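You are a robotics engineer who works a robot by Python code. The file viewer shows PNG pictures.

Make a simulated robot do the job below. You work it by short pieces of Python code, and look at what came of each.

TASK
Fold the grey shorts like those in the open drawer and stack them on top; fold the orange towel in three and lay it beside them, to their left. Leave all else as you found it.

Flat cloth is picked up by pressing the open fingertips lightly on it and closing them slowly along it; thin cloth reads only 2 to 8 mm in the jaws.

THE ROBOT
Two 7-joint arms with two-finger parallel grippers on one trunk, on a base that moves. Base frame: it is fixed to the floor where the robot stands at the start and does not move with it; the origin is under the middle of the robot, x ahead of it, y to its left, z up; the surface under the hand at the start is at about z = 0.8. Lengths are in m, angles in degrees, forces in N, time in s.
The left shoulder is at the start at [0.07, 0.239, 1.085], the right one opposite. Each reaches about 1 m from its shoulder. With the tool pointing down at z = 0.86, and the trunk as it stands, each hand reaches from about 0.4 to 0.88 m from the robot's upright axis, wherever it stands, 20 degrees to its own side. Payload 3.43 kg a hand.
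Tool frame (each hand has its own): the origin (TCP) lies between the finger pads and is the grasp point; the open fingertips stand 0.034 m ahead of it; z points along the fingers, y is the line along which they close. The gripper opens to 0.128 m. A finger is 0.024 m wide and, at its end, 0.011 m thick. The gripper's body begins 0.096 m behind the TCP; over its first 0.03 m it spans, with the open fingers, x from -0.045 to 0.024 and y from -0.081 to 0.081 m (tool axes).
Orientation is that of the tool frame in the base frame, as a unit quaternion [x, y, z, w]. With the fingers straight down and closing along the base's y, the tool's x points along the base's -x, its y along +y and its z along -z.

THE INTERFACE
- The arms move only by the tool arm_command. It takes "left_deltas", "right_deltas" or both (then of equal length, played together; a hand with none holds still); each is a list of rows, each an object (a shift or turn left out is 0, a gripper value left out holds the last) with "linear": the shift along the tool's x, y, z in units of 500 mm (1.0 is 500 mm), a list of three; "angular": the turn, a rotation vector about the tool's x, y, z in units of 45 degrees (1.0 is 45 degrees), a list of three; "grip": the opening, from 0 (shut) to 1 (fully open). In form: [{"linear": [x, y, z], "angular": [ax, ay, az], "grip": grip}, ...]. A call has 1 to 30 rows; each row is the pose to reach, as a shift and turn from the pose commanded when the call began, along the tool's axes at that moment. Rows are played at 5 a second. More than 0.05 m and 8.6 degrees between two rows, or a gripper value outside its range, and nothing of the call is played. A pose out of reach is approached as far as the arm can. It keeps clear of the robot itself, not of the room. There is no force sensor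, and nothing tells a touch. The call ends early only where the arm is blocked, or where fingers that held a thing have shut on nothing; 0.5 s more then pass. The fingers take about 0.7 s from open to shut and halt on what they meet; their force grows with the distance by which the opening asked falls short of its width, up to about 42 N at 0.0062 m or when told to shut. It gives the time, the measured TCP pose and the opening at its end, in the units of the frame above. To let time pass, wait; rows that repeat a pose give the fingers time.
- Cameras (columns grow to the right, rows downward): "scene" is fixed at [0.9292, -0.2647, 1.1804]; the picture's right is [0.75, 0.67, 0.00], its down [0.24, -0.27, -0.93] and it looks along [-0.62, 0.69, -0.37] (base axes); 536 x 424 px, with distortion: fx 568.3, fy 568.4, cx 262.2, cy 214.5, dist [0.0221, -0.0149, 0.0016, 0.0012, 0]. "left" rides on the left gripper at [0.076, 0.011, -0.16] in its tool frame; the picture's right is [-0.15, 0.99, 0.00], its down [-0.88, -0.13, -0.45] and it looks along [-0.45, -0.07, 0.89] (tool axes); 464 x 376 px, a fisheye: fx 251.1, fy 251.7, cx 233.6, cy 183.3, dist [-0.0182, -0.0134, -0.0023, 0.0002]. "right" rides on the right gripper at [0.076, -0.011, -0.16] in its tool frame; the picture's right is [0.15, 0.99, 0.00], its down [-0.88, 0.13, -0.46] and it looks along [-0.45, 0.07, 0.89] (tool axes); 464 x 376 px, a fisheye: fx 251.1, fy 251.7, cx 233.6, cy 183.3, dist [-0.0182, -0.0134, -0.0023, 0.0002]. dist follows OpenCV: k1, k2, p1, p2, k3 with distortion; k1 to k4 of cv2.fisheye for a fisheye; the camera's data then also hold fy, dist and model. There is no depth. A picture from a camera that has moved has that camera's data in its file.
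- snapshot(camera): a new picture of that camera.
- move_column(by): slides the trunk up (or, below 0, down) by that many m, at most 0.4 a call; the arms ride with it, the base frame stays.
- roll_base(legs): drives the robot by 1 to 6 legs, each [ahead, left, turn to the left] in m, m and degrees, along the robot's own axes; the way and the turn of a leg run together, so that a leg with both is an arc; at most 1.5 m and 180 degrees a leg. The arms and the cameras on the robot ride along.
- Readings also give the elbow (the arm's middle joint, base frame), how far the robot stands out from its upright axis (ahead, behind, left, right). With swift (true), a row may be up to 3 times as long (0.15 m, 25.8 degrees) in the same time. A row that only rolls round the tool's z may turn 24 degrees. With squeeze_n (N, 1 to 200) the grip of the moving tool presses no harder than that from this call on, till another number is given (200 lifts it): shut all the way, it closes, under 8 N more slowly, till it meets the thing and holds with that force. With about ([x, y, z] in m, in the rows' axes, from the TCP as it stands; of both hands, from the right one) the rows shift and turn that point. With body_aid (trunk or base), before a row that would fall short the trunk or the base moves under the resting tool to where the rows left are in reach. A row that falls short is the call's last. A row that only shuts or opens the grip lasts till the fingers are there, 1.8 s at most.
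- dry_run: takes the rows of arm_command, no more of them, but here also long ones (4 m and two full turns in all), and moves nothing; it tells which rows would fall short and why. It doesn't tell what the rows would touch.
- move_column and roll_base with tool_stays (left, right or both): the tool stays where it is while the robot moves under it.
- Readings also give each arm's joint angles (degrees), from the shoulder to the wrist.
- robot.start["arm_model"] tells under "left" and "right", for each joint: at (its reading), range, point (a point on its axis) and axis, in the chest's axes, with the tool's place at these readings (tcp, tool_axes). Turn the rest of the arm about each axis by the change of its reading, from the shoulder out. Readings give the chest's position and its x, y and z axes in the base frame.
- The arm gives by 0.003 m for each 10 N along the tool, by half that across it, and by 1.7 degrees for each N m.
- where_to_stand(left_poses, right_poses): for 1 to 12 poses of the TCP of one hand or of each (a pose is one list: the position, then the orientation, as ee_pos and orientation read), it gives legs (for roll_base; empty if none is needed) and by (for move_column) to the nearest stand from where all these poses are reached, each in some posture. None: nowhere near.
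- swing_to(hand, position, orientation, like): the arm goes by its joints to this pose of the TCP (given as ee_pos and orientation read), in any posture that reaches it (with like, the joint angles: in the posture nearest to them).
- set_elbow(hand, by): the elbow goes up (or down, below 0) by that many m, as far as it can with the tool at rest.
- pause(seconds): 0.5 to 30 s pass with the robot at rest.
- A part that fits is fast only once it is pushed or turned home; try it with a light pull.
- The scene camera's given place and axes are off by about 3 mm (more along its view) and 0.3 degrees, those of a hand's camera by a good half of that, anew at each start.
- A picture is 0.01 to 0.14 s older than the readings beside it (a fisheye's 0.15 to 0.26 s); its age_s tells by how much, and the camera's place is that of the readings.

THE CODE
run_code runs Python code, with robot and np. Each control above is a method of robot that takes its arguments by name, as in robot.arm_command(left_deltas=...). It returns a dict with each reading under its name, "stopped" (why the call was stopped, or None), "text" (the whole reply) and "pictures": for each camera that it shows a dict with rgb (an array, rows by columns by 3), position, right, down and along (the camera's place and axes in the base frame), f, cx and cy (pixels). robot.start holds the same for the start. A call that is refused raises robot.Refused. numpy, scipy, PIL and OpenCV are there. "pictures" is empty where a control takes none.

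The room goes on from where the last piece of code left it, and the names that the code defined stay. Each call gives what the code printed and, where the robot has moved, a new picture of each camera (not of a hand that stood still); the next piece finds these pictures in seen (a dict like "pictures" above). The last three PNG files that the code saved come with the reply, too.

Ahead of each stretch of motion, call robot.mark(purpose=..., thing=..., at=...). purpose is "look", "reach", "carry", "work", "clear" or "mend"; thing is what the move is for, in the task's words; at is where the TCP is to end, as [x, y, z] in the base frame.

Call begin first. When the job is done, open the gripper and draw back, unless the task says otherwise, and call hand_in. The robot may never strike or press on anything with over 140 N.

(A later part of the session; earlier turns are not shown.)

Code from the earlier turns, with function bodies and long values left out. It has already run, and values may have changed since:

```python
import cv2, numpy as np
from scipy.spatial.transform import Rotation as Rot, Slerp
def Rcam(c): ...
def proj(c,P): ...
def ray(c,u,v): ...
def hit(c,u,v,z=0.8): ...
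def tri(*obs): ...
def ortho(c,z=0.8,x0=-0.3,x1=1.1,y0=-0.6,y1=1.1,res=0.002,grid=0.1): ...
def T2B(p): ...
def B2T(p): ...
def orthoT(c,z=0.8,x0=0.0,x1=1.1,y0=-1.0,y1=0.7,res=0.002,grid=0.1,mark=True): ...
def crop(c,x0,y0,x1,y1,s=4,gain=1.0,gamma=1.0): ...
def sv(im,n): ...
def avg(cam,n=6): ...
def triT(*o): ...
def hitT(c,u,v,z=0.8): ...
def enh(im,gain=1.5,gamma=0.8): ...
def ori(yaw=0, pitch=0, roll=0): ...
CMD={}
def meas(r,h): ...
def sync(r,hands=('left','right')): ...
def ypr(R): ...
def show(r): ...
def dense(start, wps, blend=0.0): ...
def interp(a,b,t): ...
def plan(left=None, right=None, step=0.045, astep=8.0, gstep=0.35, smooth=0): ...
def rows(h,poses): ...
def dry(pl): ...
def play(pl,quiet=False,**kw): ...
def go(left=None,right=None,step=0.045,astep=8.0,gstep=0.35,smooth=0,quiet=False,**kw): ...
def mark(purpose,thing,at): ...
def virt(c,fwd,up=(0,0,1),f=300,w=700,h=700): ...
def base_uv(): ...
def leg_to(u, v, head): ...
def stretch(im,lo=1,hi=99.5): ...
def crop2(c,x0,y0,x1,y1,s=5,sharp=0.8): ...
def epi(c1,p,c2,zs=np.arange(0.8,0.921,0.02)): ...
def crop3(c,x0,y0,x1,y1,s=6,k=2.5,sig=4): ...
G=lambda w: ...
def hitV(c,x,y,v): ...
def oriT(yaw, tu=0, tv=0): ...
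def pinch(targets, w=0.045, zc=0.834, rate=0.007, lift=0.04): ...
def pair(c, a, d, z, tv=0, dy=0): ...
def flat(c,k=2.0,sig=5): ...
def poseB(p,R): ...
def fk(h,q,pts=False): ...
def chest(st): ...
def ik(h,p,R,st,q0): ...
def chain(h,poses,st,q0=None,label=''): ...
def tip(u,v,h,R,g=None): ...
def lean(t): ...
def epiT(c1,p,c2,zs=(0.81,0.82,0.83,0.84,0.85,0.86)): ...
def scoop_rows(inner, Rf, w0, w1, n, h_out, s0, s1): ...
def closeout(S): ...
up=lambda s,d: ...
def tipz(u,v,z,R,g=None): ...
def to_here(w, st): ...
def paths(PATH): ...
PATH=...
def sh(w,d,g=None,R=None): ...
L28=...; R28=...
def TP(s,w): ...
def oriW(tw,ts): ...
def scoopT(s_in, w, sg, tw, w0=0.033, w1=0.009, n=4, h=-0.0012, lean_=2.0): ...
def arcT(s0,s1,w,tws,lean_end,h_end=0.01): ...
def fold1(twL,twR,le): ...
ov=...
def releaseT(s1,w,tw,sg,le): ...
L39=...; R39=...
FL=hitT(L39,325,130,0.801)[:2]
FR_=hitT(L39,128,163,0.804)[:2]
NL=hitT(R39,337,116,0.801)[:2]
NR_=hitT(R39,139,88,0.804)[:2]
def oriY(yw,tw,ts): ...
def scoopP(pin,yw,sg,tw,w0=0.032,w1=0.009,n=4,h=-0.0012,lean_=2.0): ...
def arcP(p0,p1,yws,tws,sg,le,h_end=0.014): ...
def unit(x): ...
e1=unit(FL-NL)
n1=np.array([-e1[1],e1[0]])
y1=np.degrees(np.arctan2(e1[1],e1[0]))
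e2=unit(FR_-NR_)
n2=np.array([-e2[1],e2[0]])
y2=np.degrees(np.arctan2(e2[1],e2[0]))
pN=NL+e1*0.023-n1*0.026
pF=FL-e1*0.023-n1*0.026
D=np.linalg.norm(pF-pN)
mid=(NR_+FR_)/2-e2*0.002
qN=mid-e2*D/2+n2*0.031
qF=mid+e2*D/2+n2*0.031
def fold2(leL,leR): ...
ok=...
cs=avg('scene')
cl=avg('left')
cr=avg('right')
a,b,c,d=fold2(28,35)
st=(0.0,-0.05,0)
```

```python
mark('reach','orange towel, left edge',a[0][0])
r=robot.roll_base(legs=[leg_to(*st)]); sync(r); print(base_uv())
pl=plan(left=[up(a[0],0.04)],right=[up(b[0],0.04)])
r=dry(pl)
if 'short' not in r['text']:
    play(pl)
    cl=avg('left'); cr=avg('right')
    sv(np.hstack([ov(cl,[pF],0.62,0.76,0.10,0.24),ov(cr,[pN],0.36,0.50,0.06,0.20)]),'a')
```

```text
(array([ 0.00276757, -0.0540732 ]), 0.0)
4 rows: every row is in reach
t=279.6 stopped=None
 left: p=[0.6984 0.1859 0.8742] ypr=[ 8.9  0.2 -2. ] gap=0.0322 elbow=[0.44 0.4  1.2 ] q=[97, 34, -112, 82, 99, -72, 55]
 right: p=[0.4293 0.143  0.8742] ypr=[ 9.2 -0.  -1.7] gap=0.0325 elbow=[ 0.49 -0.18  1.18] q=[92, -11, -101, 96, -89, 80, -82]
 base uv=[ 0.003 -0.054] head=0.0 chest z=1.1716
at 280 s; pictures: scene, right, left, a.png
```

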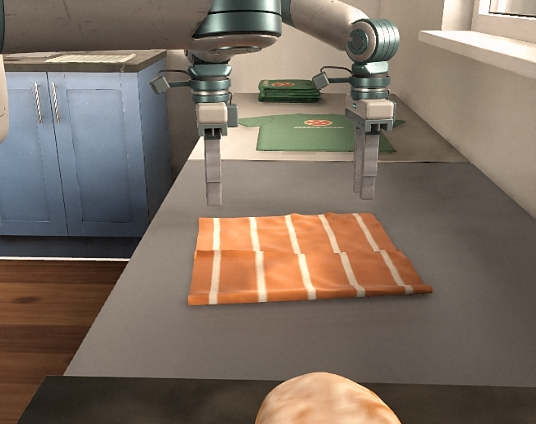

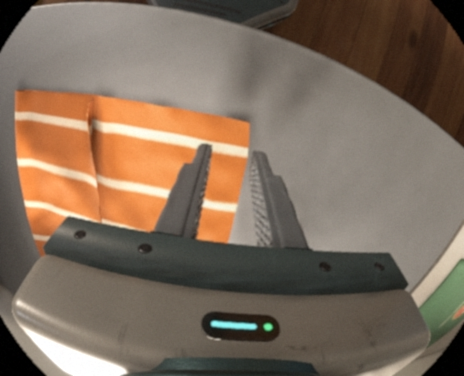

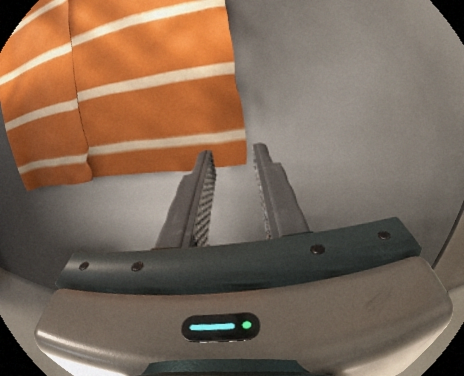

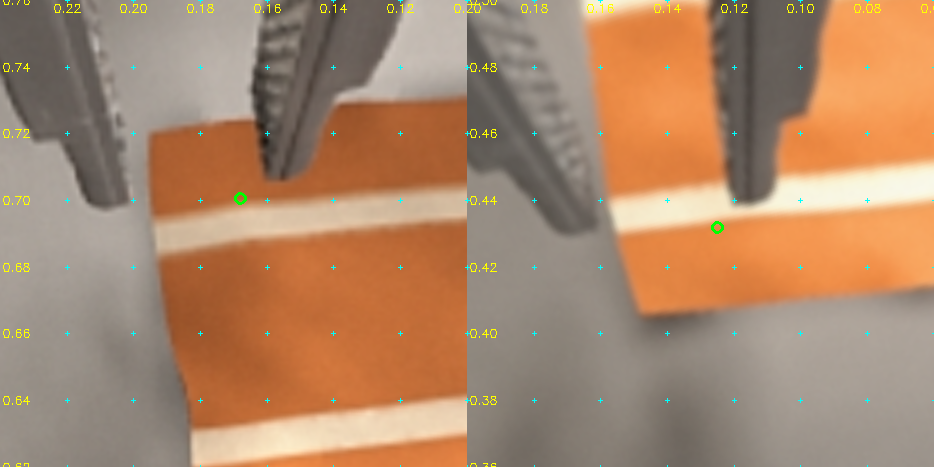

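```python
pN=pN+[0,0.003]; qN=qN+[0,-0.002]
a,b,c,d=fold2(28,35)
mark('reach','orange towel, left edge',a[-1][0])
r=go(left=[up(a[0],0.012),a[0]],right=[up(b[0],0.012),b[0]],step=[0.03,0.012],quiet=True)
r=closeout({'left':a,'right':b}); show(r)
dry(plan(left=c,right=d,step=0.025))
```

```text
t=282.1 stopped=None
 left: p=[0.6998 0.175  0.8355] ypr=[ 8.9  0.2 -1.8] gap=0.0024 elbow=[0.45 0.39 1.18] q=[93, 32, -111, 81, 97, -69, 56]
 right: p=[0.4313 0.1352 0.8352] ypr=[ 9.2 -0.2 -2.1] gap=0.0025 elbow=[ 0.49 -0.18  1.16] q=[89, -11, -104, 95, -92, 78, -83]
 base uv=[ 0.003 -0.054] head=0.0 chest z=1.1716
17 rows: every row is in reach
at 282 s; pictures: scene, right, left
```

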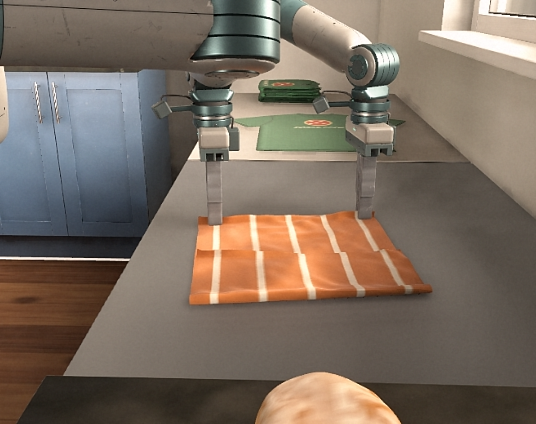

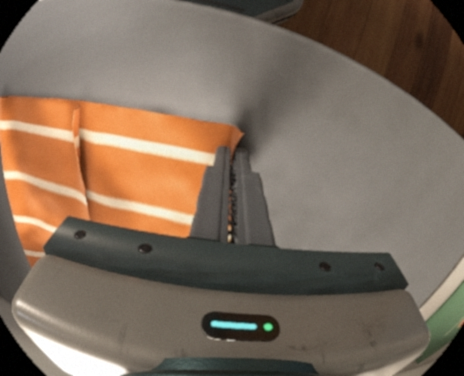

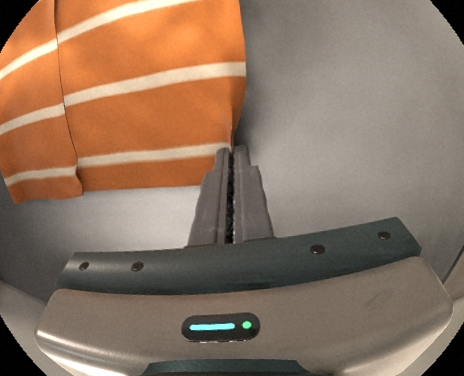

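```python
mark('work','orange towel, second fold',c[-1][0])
r=go(left=c,right=d,step=0.025)
cs=avg('scene'); cl=avg('left'); cr=avg('right')
sv(np.hstack([ov(cl,[qF,qN],0.36,0.80,-0.22,0.14,z=0.806,res=0.0008),ov(cr,[qF,qN],0.36,0.80,-0.22,0.14,z=0.806,res=0.0008)]),'a')
sv(crop(cs,160,190,460,330,3),'b')
```

```text
t=287.5 stopped=None
 left: p=[ 0.7235 -0.1087  0.8437] ypr=[ 5.8  6.1 27.8] gap=0.0024 elbow=[ 0.45 -0.    1.1 ] q=[79, -22, -89, 23, 59, -101, 52]
 right: p=[ 0.4563 -0.1414  0.8416] ypr=[ 6.2  0.1 35.1] gap=0.0025 elbow=[ 0.37 -0.59  1.09] q=[74, 49, -94, 126, -95, 50, -114]
 base uv=[ 0.003 -0.054] head=0.0 chest z=1.1723
at 288 s; pictures: scene, right, left, a.png, b.png
```

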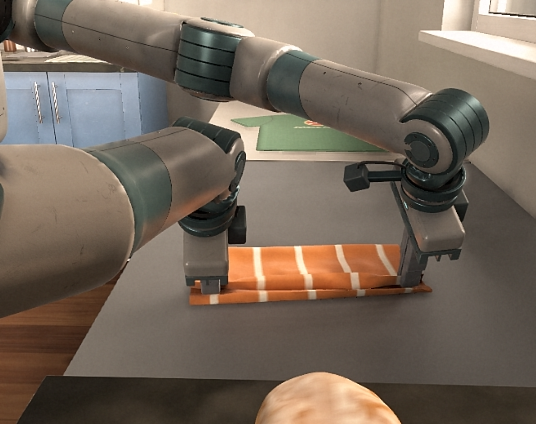

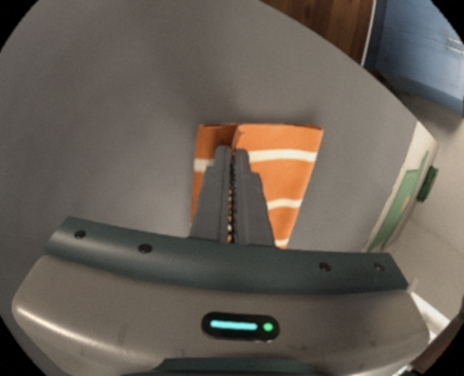

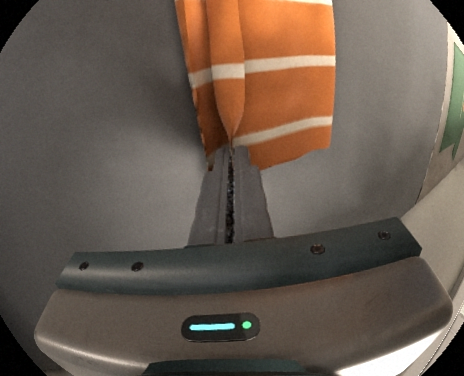

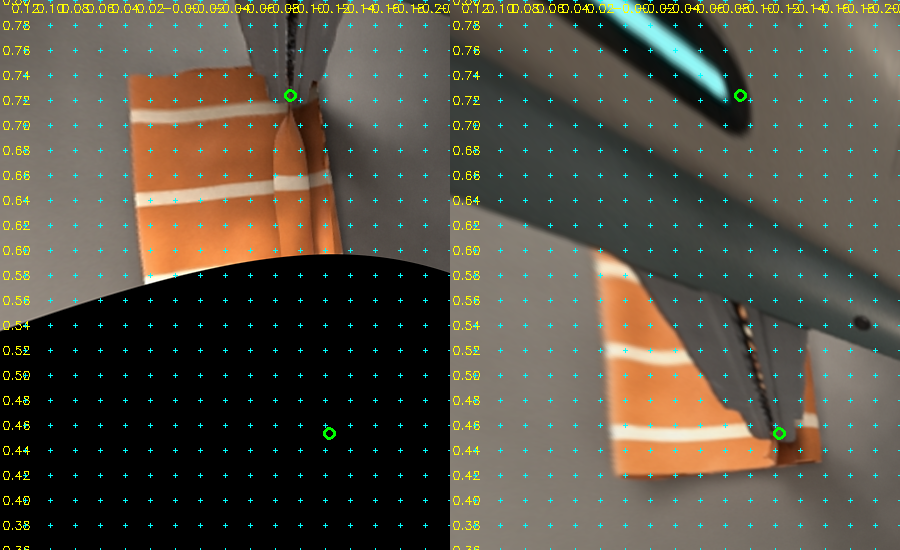

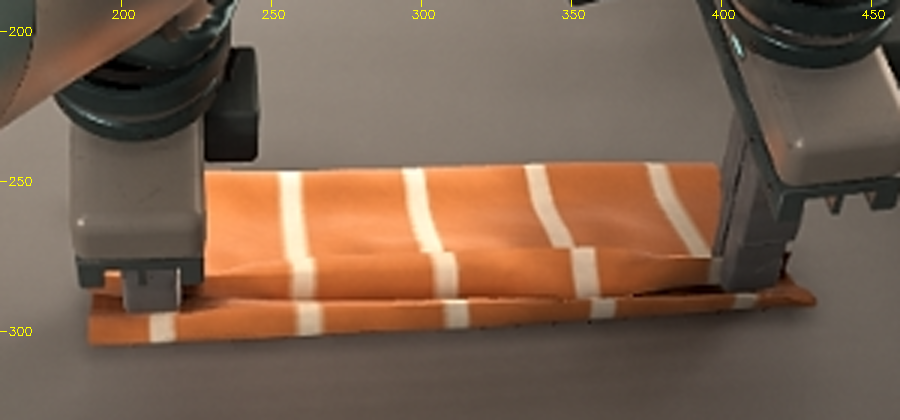

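```python
sv(np.hstack([crop(cl,160,0,350,200,3),crop(cr,160,100,350,300,3)]),'a')
sv(crop(cs,300,235,440,305,7),'b')
sv(crop(cs,180,235,320,305,7),'c')
```

```text
at 288 s; pictures: a.png, b.png, c.png
```

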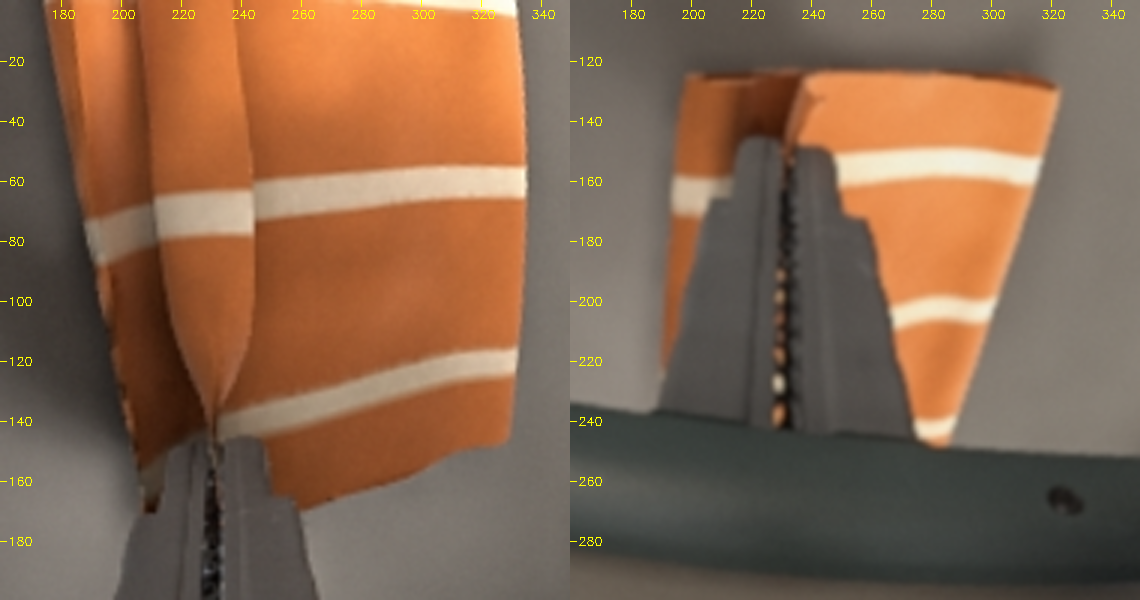

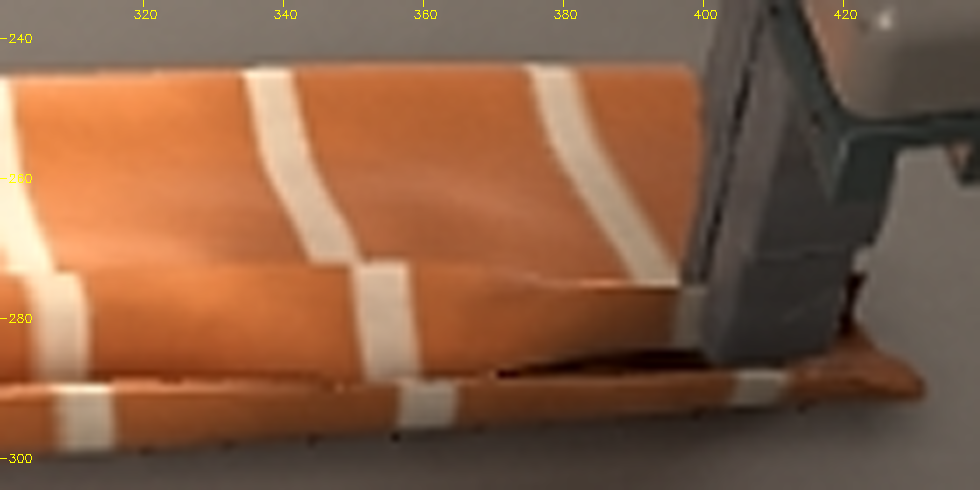

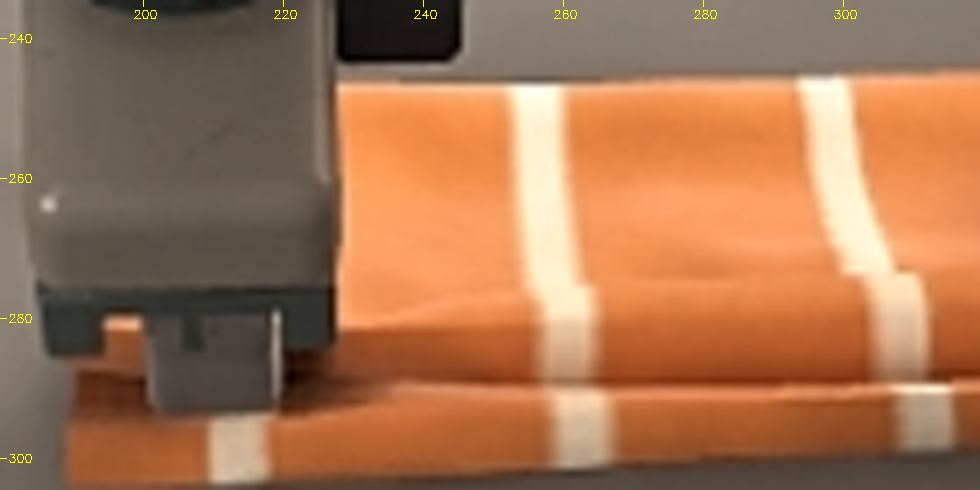

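```python
print(triT((cs,353.8,272),(cl,244,69.5)))
print(triT((cs,355.5,288),(cl,211.5,72)))
print(triT((cs,347,271.5),(cl,245,66.5)))
print(triT((cs,338,244.5),(cl,335,60)))
print(triT((cs,360,290),(cl,195,80)))
print(cl['position'],B2T(cl['position']),B2T(cs['position']))
```

```text
(array([ 0.65 , -0.085,  0.816]), array([0.0024, 0.0024]))
(array([ 0.651, -0.105,  0.803]), array([0.0029, 0.0029]))
(array([ 0.644, -0.083,  0.816]), array([0.0059, 0.0059]))
(array([0.638, 0.037, 0.802]), array([0.0015, 0.0015]))
(array([ 0.656, -0.121,  0.808]), array([0.0032, 0.0032]))
[0.6094 0.2669 0.982 ] [ 0.63967923 -0.18279619  0.982     ] [ 0.54723478 -0.79624923  1.1804    ]
at 288 s; pictures: none, as the robot has not moved
```

```python
ex=np.array([np.cos(np.radians(y2)),np.sin(np.radians(y2))]); ey=np.array([-ex[1],ex[0]])
qF2=qF+0.003*ex-0.007*ey; qN2=qN-0.003*ex-0.007*ey
L=[tip(*qF2,0.021,oriY(y2,6,32),0.0)]; R_=[tip(*qN2,0.021,oriY(y2,0,42),0.0)]
pl=plan(left=L,right=R_,step=0.006,astep=3)
r=dry(pl)
if 'short' not in r['text']:
    mark('work','orange towel, second fold',L[0][0])
    play(pl)
    cs=avg('scene'); cl=avg('left'); cr=avg('right')
    sv(np.hstack([crop(cl,160,0,350,200,3),crop(cr,160,100,350,300,3)]),'a')
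    sv(crop(cs,160,190,460,330,3),'b')
```

```text
3 rows: left hand would fall short: row 1, 2, 3 (row 1: joint 2 at its end (1 is at the shoulder); short by 0.005 m and 2.0 degrees; no clear posture reaches the last pose from here; it does with the base 0.1 m ahead and 0.0 to the left; it does with the tool turned by [-21.0, -21.0, -3.0] degrees about the base axes; with body_aid the robot looks for a place from which the rows are in reach)
at 288 s; pictures: scene
```

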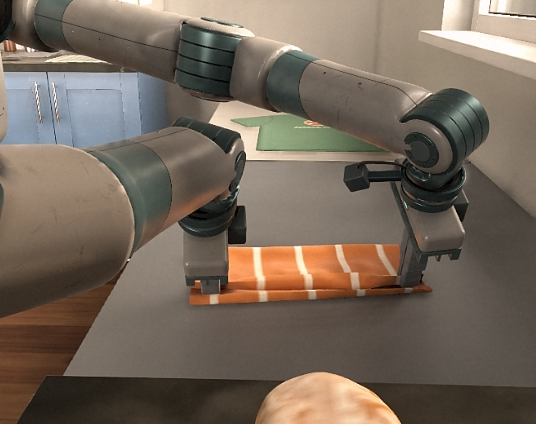

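```python
for tw,le in ((6,28),(10,28),(14,28),(14,32),(18,32),(6,24)):
    L=[tip(*qF2,0.021,oriY(y2,tw,le),0.0)]; R_=[tip(*qN2,0.021,oriY(y2,0,42),0.0)]
    print(tw,le); r=dry(plan(left=L,right=R_,step=0.006,astep=3))
```

```text
6 28
3 rows: left hand would fall short: row 1, 2, 3 (row 1: joint 2 at its end (1 is at the shoulder); short by 0.005 m and 0.0 degrees; the last pose is in reach with the trunk moved by -0.1 m; with body_aid the robot looks for a place from which the rows are in reach)
10 28
3 rows: every row is in reach
14 28
3 rows: every row is in reach
14 32
3 rows: every row is in reach
18 32
5 rows: every row is in reach
6 24
3 rows: every row is in reach
at 288 s; pictures: scene
```

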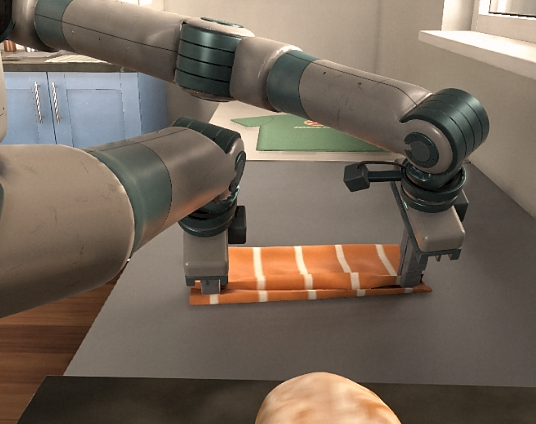

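```python
L=[tip(*qF2,0.022,oriY(y2,12,30),0.0)]; R_=[tip(*qN2,0.022,oriY(y2,5,42),0.0)]
pl=plan(left=L,right=R_,step=0.006,astep=3)
r=dry(pl)
if 'short' not in r['text']:
    mark('work','orange towel, second fold',L[0][0])
    play(pl)
    cs=avg('scene'); cl=avg('left'); cr=avg('right')
    sv(np.hstack([crop(cl,160,0,350,200,3),crop(cr,160,100,350,300,3)]),'a')
    sv(crop(cs,160,190,460,330,3),'b')
```

```text
3 rows: every row is in reach
t=288.7 stopped=None
 left: p=[ 0.7257 -0.118   0.8509] ypr=[ 6.2 11.8 30. ] gap=0.0024 elbow=[ 0.45 -0.01  1.1 ] q=[79, -23, -90, 26, 56, -101, 58]
 right: p=[ 0.4531 -0.1526  0.8472] ypr=[ 5.9  5.1 42.3] gap=0.0025 elbow=[ 0.33 -0.62  1.08] q=[70, 55, -92, 128, -95, 42, -121]
 base uv=[ 0.003 -0.054] head=0.0 chest z=1.1723
at 289 s; pictures: scene, right, left, a.png, b.png
```

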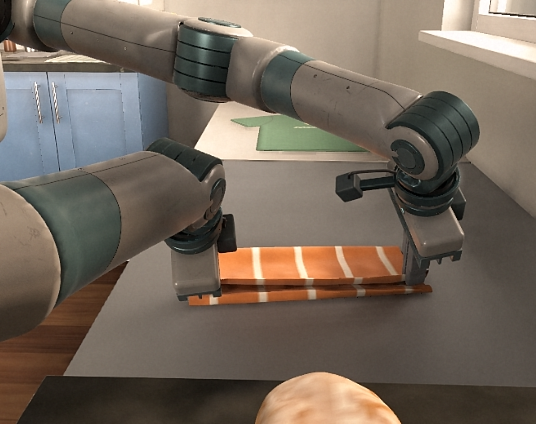

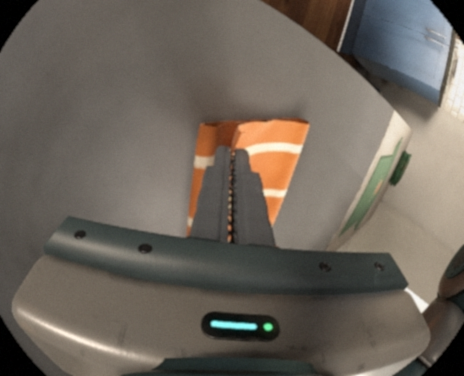

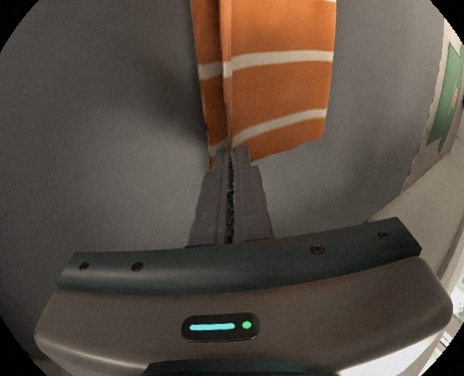

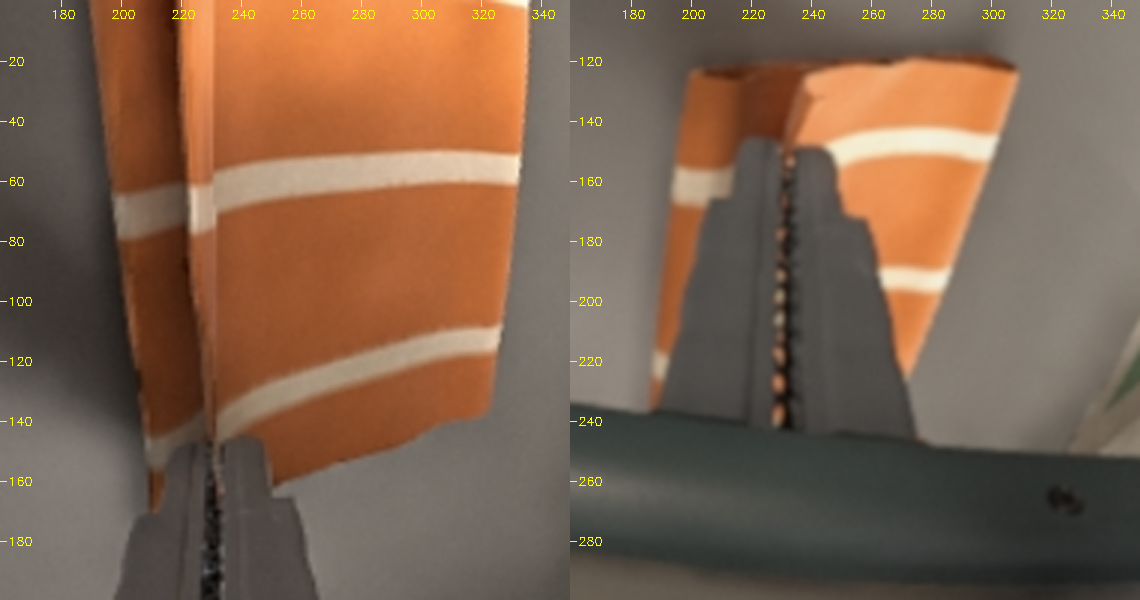

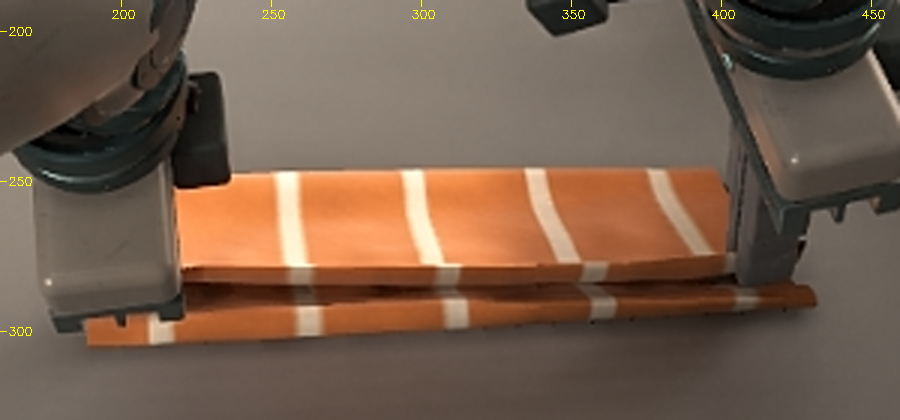

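```python
L=[tip(*(qF2-0.003*ey),0.024,oriY(y2,14,30),G(0.018)),tip(*(qF2-0.020*ey),0.040,oriY(y2,16,22),G(0.026)),tip(*(qF2-0.015*ey-0.01*ex),0.10,oriY(y2,10,5),G(0.04))]
R_=[tip(*(qN2-0.003*ey),0.025,oriY(y2,5,42),G(0.018)),tip(*(qN2-0.022*ey),0.042,oriY(y2,4,32),G(0.026)),tip(*(qN2-0.015*ey+0.01*ex),0.10,oriY(y2,0,5),G(0.04))]
pl=plan(left=L,right=R_,step=[0.01,0.012,0.03],gstep=0.05)
r=dry(pl)
if 'short' not in r['text']:
    mark('clear','orange towel',L[-1][0])
    play(pl)
    cs=avg('scene'); cl=avg('left'); cr=avg('right')
    sv(np.hstack([ov(cl,[],0.36,0.80,-0.22,0.14,z=0.806,res=0.0008),ov(cr,[],0.36,0.80,-0.22,0.14,z=0.806,res=0.0008)]),'a')
    sv(crop(cs,160,190,460,330,3),'b')
```

```text
10 rows: every row is in reach
t=292.2 stopped=None
 left: p=[ 0.7139 -0.1163  0.9327] ypr=[6.  9.9 5.2] gap=0.0404 elbow=[0.5  0.15 1.12] q=[82, -1, -76, 65, 66, -100, 69]
 right: p=[ 0.4635 -0.1463  0.934 ] ypr=[6.3 0.3 5. ] gap=0.0395 elbow=[ 0.45 -0.5   1.2 ] q=[94, 34, -95, 127, -89, 81, -93]
 base uv=[ 0.003 -0.054] head=0.0 chest z=1.1721
at 292 s; pictures: scene, right, left, a.png, b.png
```

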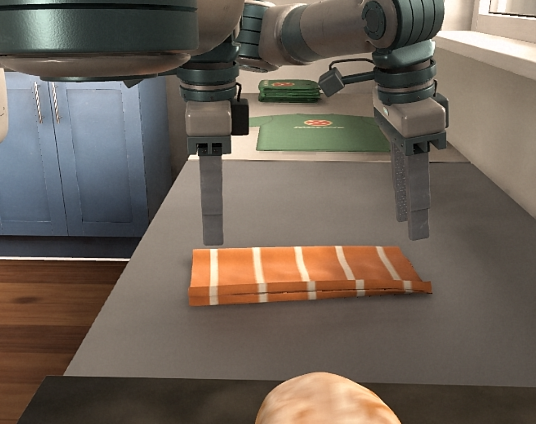

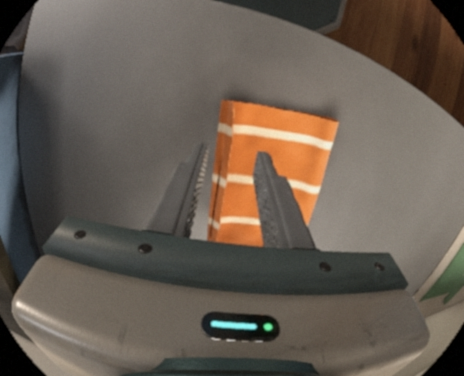

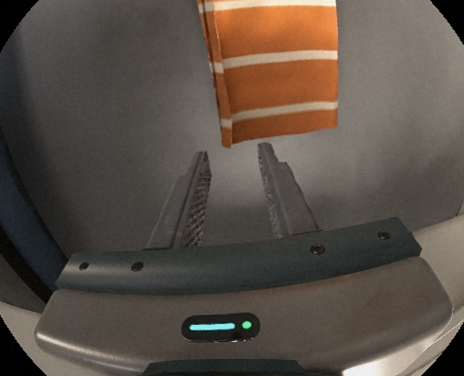

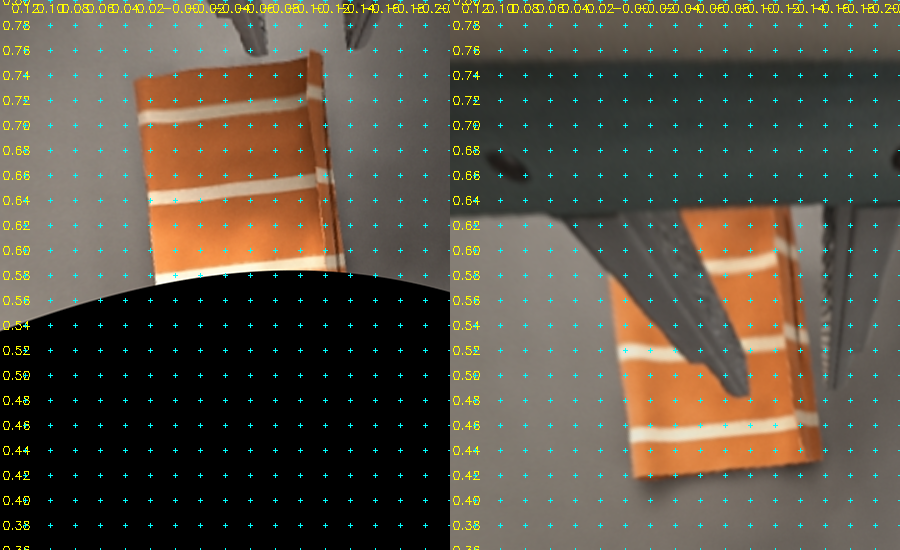

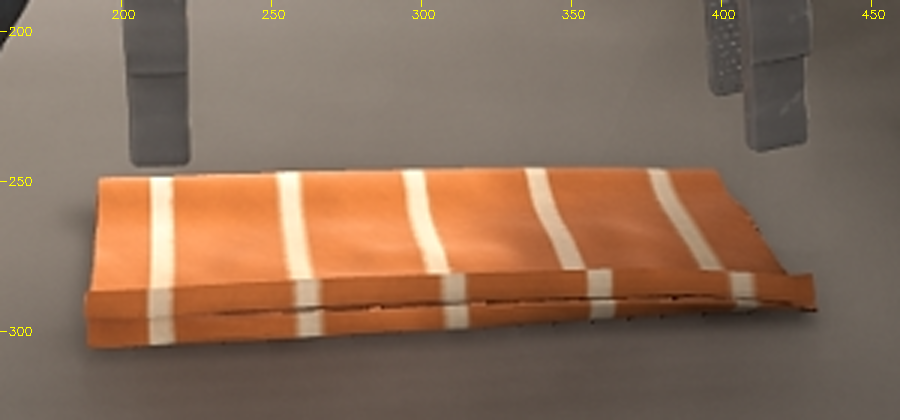

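```python
sv(np.hstack([crop(cl,180,0,280,160,5),crop(cr,180,85,280,245,5)]),'a')
sv(crop(cs,300,235,440,305,7),'b')
sv(crop(cs,180,240,320,310,7),'c')
```

```text
at 292 s; pictures: a.png, b.png, c.png
```

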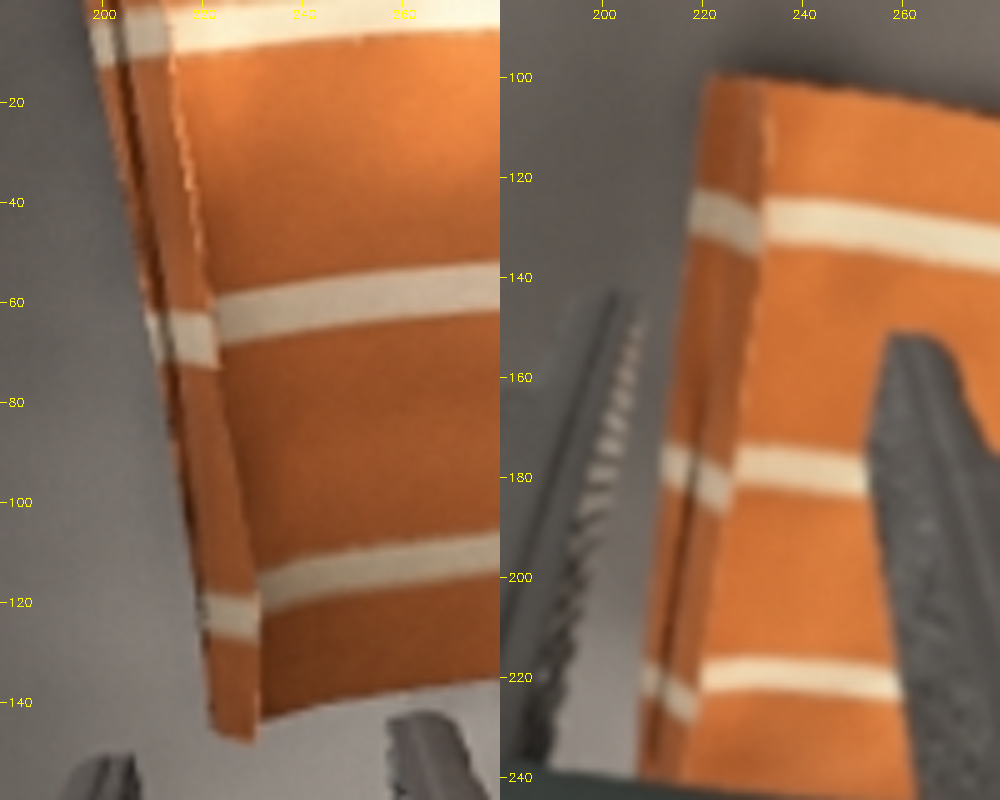

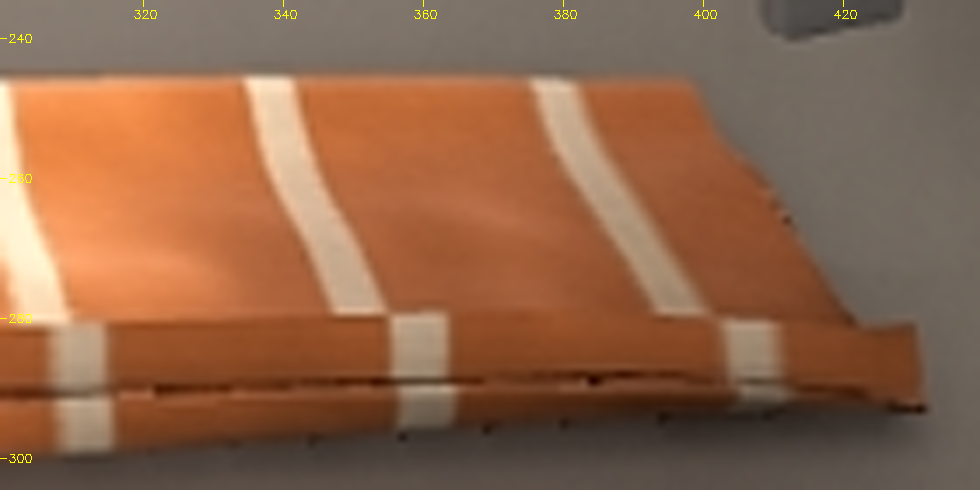

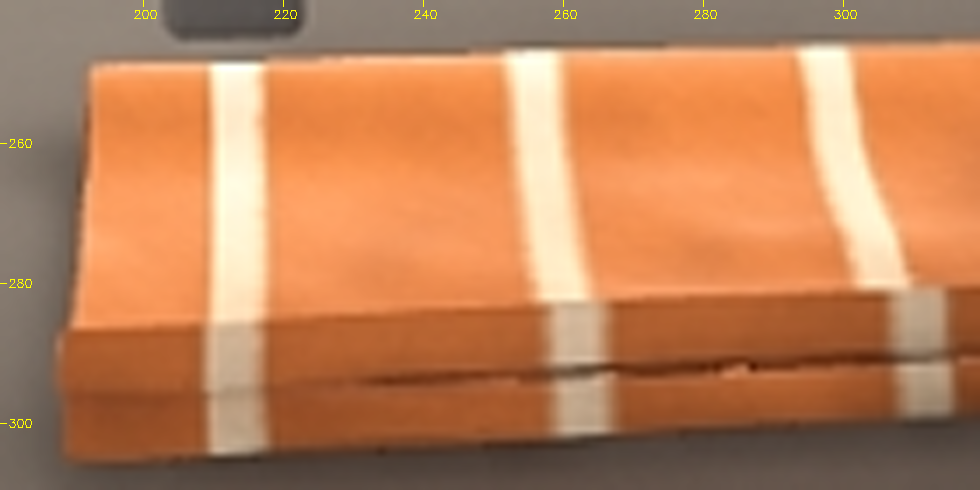

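```python
print('lip top',triT((cs,359.3,279.3),(cl,222.5,67.5)), triT((cs,406.5,280.2),(cl,231,123.5)), triT((cs,430,281),(cl,230.5,148)))
print('lip bot',triT((cs,359.5,288.5),(cl,213,66.5)), triT((cs,407.5,288.5),(cl,221,121.5)), triT((cs,431,292.5),(cl,222,146)))
print('base',triT((cs,360.5,295.5),(cl,209.5,66)))
print('near lip top',triT((cs,213.5,285.7),(cr,231.5,132)),triT((cs,188.2,287),(cr,232,101.5)),triT((cs,262,282.7),(cr,226,184)))
print('near lip bot',triT((cs,213,295),(cr,222,128)),triT((cs,262,292.3),(cr,218.5,179.5)))
print('near base',triT((cs,213.3,304.3),(cr,217.5,126)),triT((cs,189,305.6),(cr,221,99)),triT((cs,262.8,301.7),(cr,212,176.5)))
print('left corners',triT((cs,192.5,248.8),(cr,338,121.5)),triT((cs,398.5,245.8),(cl,337.5,126)))
```

```text
lip top (array([ 0.655, -0.114,  0.821]), array([0.0031, 0.0031])) (array([ 0.719, -0.107,  0.818]), array([0.0033, 0.0033])) (array([ 0.749, -0.108,  0.819]), array([0.0033, 0.0033]))
lip bot (array([ 0.654, -0.123,  0.812]), array([0.0031, 0.0031])) (array([ 0.719, -0.117,  0.812]), array([0.0032, 0.0032])) (array([ 0.751, -0.118,  0.807]), array([0.0045, 0.0045]))
base (array([ 0.655, -0.126,  0.804]), array([0.0027, 0.0027]))
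near lip top (array([ 0.461, -0.14 ,  0.822]), array([0.0025, 0.0025])) (array([ 0.428, -0.148,  0.824]), array([0.0015, 0.0015])) (array([ 0.524, -0.131,  0.824]), array([0.0031, 0.0031]))
near lip bot (array([ 0.461, -0.15 ,  0.814]), array([0.0023, 0.0023])) (array([ 0.525, -0.139,  0.815]), array([0.0032, 0.0032]))
near base (array([ 0.462, -0.155,  0.804]), array([0.0028, 0.0028])) (array([ 0.43 , -0.159,  0.802]), array([0.0021, 0.0021])) (array([ 0.527, -0.147,  0.805]), array([0.0036, 0.0036]))
left corners (array([ 0.414, -0.015,  0.817]), array([0.0028, 0.0028])) (array([0.735, 0.036, 0.804]), array([0.0022, 0.0022]))
at 292 s; pictures: none, as the robot has not moved
```

```python
for n in ['L25','R25','L26','R26','L27','R27','L28','R28','L30','R30','L31','R31','L32','R32']:
    c_=globals()[n]; print(n,B2T(c_['position']).round(3),B2T(c_['along']).round(2),B2T(c_['down']).round(2))
sv(np.vstack([np.hstack([globals()[n]['rgb'] for n in ('L27','R27','L28')]),np.hstack([globals()[n]['rgb'] for n in ('R28','L30','R30')])]),'a')
sv(np.vstack([np.hstack([globals()[n]['rgb'] for n in ('L31','R31','L32')]),np.hstack([globals()[n]['rgb'] for n in ('R32','L26','R26')])]),'b')
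```

```text
L25 [ 0.205 -0.854  1.27 ] [ 0.5  -0.28 -0.82] [ 0.85 -0.03  0.53]
R25 [ 0.056 -0.932  1.265] [ 0.6   0.15 -0.78] [0.78 0.07 0.62]
L26 [ 0.194 -0.95   0.886] [ 0.62 -0.34 -0.71] [ 0.74 -0.05  0.67]
R26 [ 0.052 -1.032  0.886] [ 0.69  0.13 -0.71] [0.71 0.03 0.7 ]
L27 [ 0.224 -0.649  0.639] [ 0.61 -0.53 -0.59] [0.72 0.06 0.69]
R27 [ 0.083 -0.727  0.665] [ 0.69 -0.09 -0.72] [0.73 0.14 0.67]
L28 [ 0.179 -0.717  1.003] [ 0.57 -0.29 -0.77] [ 0.8  -0.04  0.6 ]
R28 [ 0.066 -0.898  1.008] [ 0.59  0.11 -0.8 ] [0.8  0.07 0.6 ]
L30 [ 0.554 -0.096  1.187] [ 0.45 -0.19 -0.87] [ 0.88 -0.07  0.47]
R30 [ 0.605 -0.35   1.201] [ 0.45  0.07 -0.89] [0.88 0.13 0.46]
L31 [ 0.469 -0.217  1.115] [ 0.47  0.17 -0.86] [0.65 0.6  0.47]
R31 [ 0.719 -0.28   1.096] [-0.19 -0.41 -0.89] [-0.37 -0.81  0.45]
L32 [ 0.474 -0.309  1.052] [ 0.36  0.29 -0.89] [0.61 0.64 0.46]
R32 [ 0.765 -0.289  1.053] [-0.14 -0.42 -0.89] [-0.17 -0.88  0.44]
at 292 s; pictures: a.png, b.png
```

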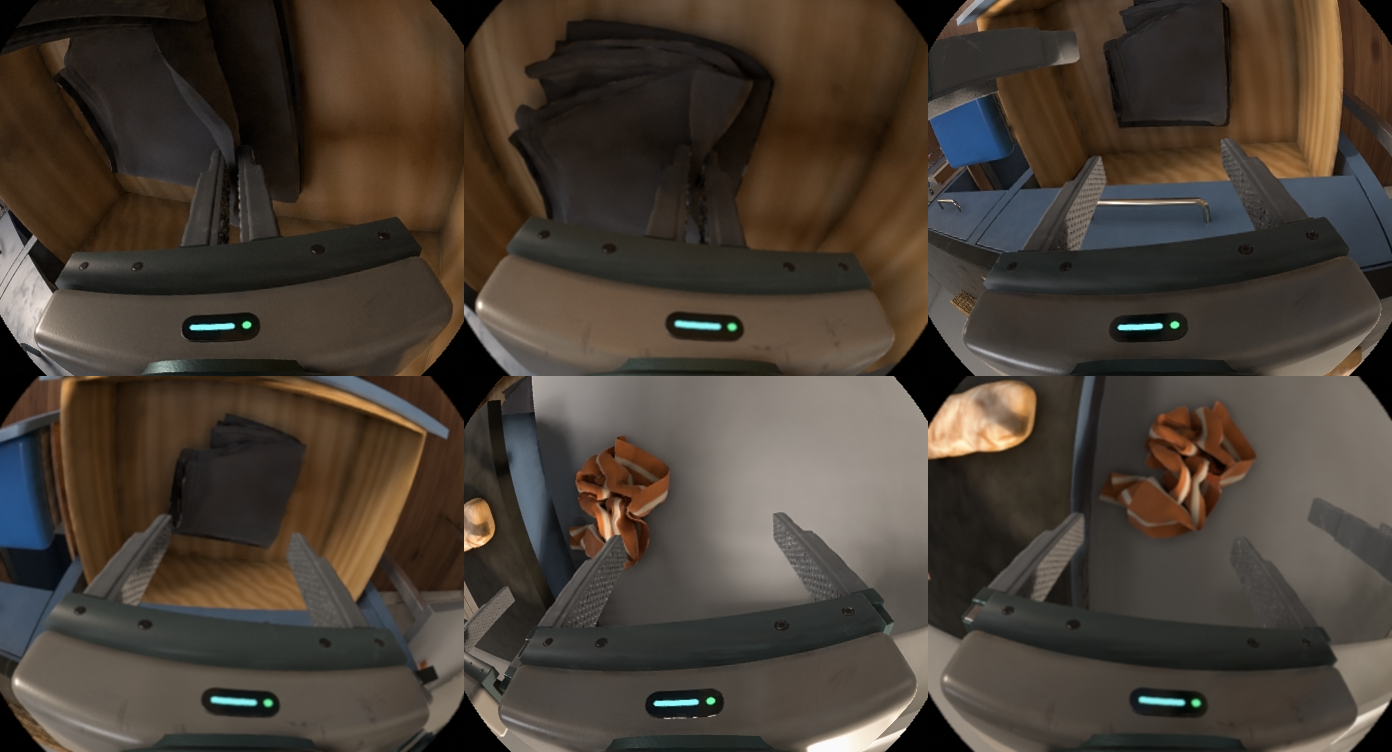

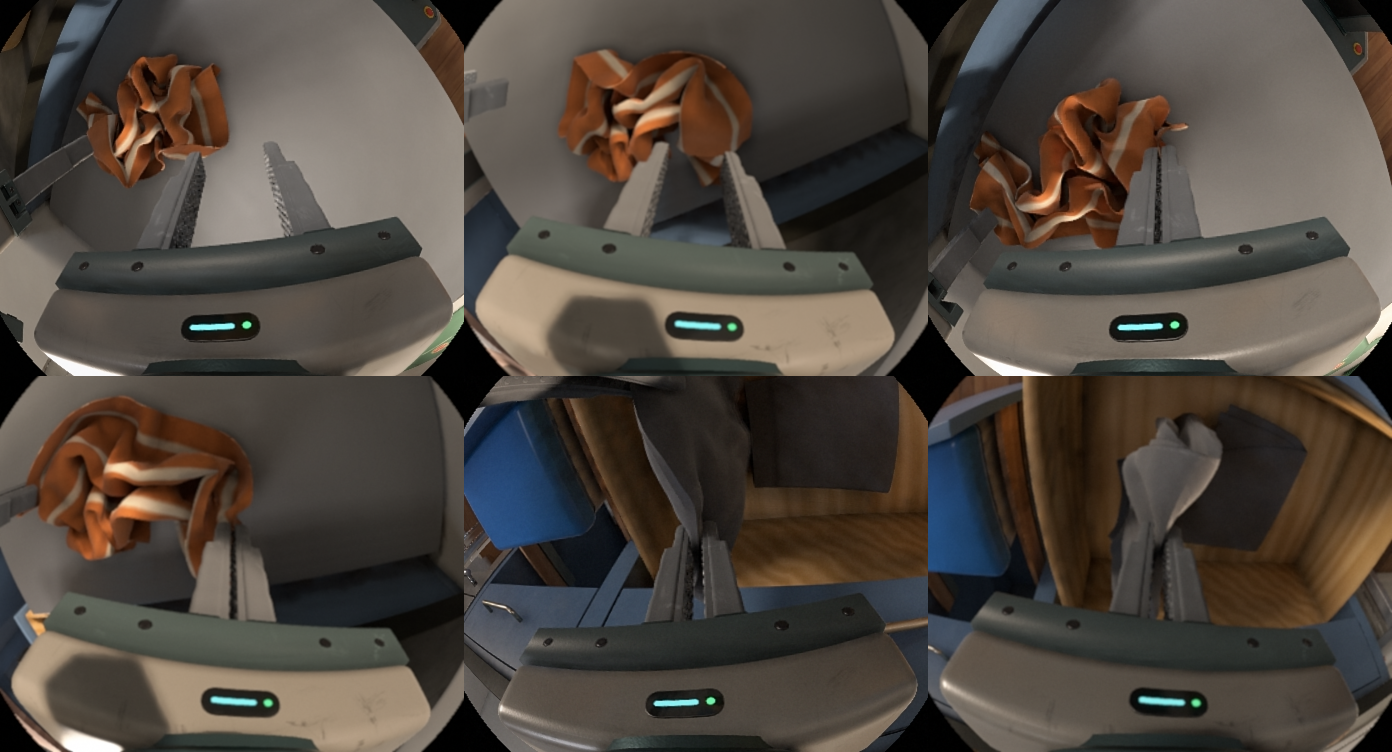

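```python
def oo(c,z): return enh(orthoT(c,z,x0=-0.02,x1=0.5,y0=-1.0,y1=-0.5,res=0.001,grid=0.05)) if False else orthoT(dict(c,rgb=(255*(c['rgb']/255.)**0.6).astype(np.uint8)),z,x0=-0.02,x1=0.5,y0=-1.0,y1=-0.5,res=0.001,grid=0.05)
sv(np.hstack([oo(L28,0.452),oo(R28,0.452)]),'a')
sv(np.hstack([oo(L28,0.50),oo(R28,0.50)]),'b')
print(PATH)
```

```text
[(-0.92, 0.88, 0.297, 9, -16, 13, 5), (-1.02, 0.725, 0.308, 13, -16, 17, 6), (-1.005, 0.682, 0.311, 14, -18, 17, 3), (-0.9, 0.605, 0.321, 15, -24, 18, -3), (-0.8, 0.535, 0.332, 15, -29, 17, -7), (-0.762, 0.502, 0.337, 14, -30, 16, -8)]
at 292 s; pictures: a.png, b.png
```

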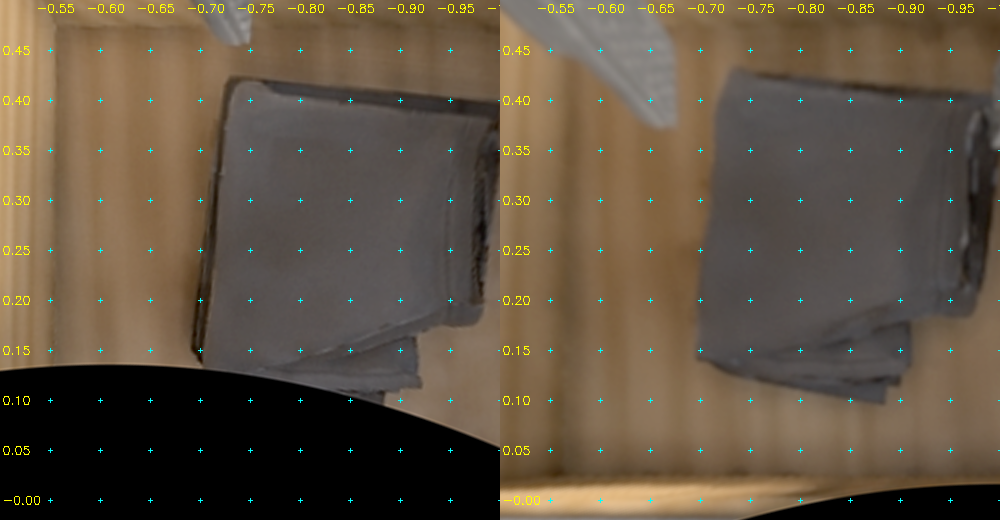

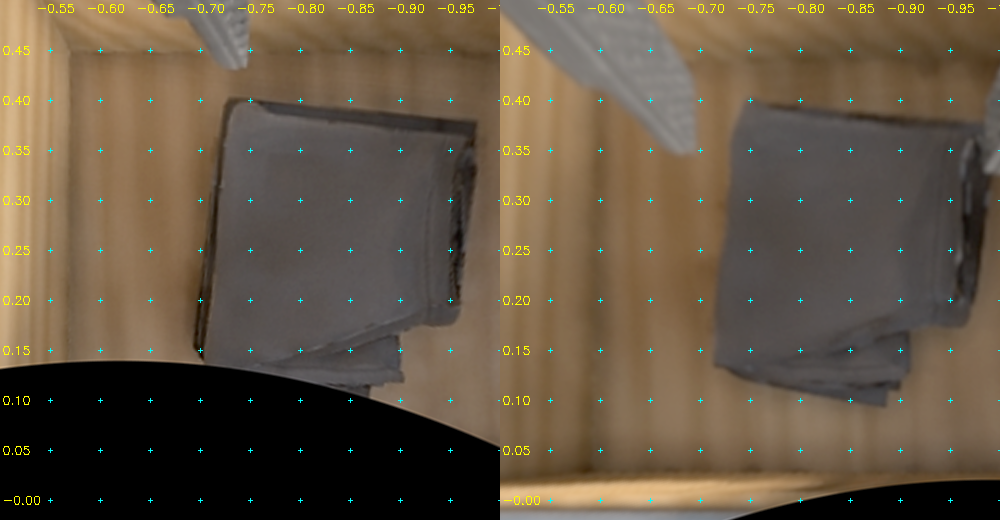

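```python
E0=np.array([0.430,-0.159]); E1=np.array([0.751,-0.1165])
ex=(E1-E0)/np.linalg.norm(E1-E0); ey=np.array([-ex[1],ex[0]]); y3=np.degrees(np.arctan2(ex[1],ex[0])); mid=(E0+E1)/2
SP=0.216
kF=mid+ex*SP/2+ey*0.026; kN=mid-ex*SP/2+ey*0.026
def scoop3(pin,yw,tw,w0=0.037,w1=0.012,n=4,h=-0.0012,s0=5,s1=10):
    e=np.array([-np.sin(np.radians(yw)),np.cos(np.radians(yw))]); out=[]
    for k in range(n+1):
        ww=w0+(w1-w0)*k/n; s=s0+(s1-s0)*k/n; c_=pin-e*ww/2
        out.append(tip(c_[0],c_[1],h+0.012*abs(np.sin(np.radians(tw)))+(ww/2+0.011)*np.sin(np.radians(s)),oriY(yw,tw,s),G(ww)))
    return out
a=scoop3(kF,y3,12); b=scoop3(kN,y3,0)
print(y3,kF,kN)
r=dry(plan(left=[up(a[0],0.04)]+a,right=[up(b[0],0.04)]+b))
sv(np.hstack([ov(cl,[kF,kF-ey*0.037],0.62,0.78,-0.18,-0.02,z=0.806),ov(cr,[kN,kN-ey*0.037],0.40,0.56,-0.21,-0.05,z=0.806)]),'a')
SD=(-0.225,-0.75,0)
def dpath(P):
    return [tipz(uf,vf,zf,oriY(0,tf,sf),0.0) for uf,vf,zf,tf,sf,vn,zn,tn,sn in P],[tipz(uf-SP,vn,zn,oriY(0,tn,sn),0.0) for uf,vf,zf,tf,sf,vn,zn,tn,sn in P]
DP=[(0.36,-0.68,1.10,12,10,-0.68,1.10,0,5),(0.31,-0.64,0.95,12,18,-0.64,0.95,0,8),(0.315,-0.61,0.69,14,24,-0.61,0.69,0,12),(0.357,-0.584,0.59,14,28,-0.584,0.59,0,16),(0.357,-0.64,0.525,14,28,-0.635,0.53,0,16),(0.357,-0.688,0.48,14,28,-0.668,0.495,0,16)]
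Lp,Rp=dpath(DP)
chain('left',[w[:2] for w in Lp],SD); chain('right',[w[:2] for w in Rp],SD)
```

```text
7.542024810362029 [ 0.69415309 -0.09779957] [ 0.48002174 -0.12615029]
7 rows: every row is in reach
Traceback (most recent call last):
  File "code104", line 20, in <module>
    chain('left',[w[:2] for w in Lp],SD); chain('right',[w[:2] for w in Rp],SD)
    ~~~~~^^^^^^^^^^^^^^^^^^^^^^^^^^^^^^^
  File "code37", line 26, in chain
    q,e,J=ik(h,p,R,st,q); print(label,h[0],np.round(p,3),'err %.1f'%e,q.round().astype(int),'elbow',J[3].round(2),'wrist',J[5].round(2))
          ~~^^^^^^^^^^^^
  File "code37", line 16, in ik
    c,Rc=chest(st); pt=Rc.T@(np.array(p)-c); At=Rc.T@R.as_matrix(); rg=np.array(AM[h]['range'])
         ~~~~~^^^^
  File "code37", line 14, in chest
    u,v,hd,z=st; return np.array([u+0.004*np.cos(np.radians(hd)),v+0.004*np.sin(np.radians(hd)),z]),Rot.from_euler('z',hd,degrees=True).as_matrix()
    ^^^^^^^^
ValueError: not enough values to unpack (expected 4, got 3)
at 292 s; pictures: scene, a.png
```

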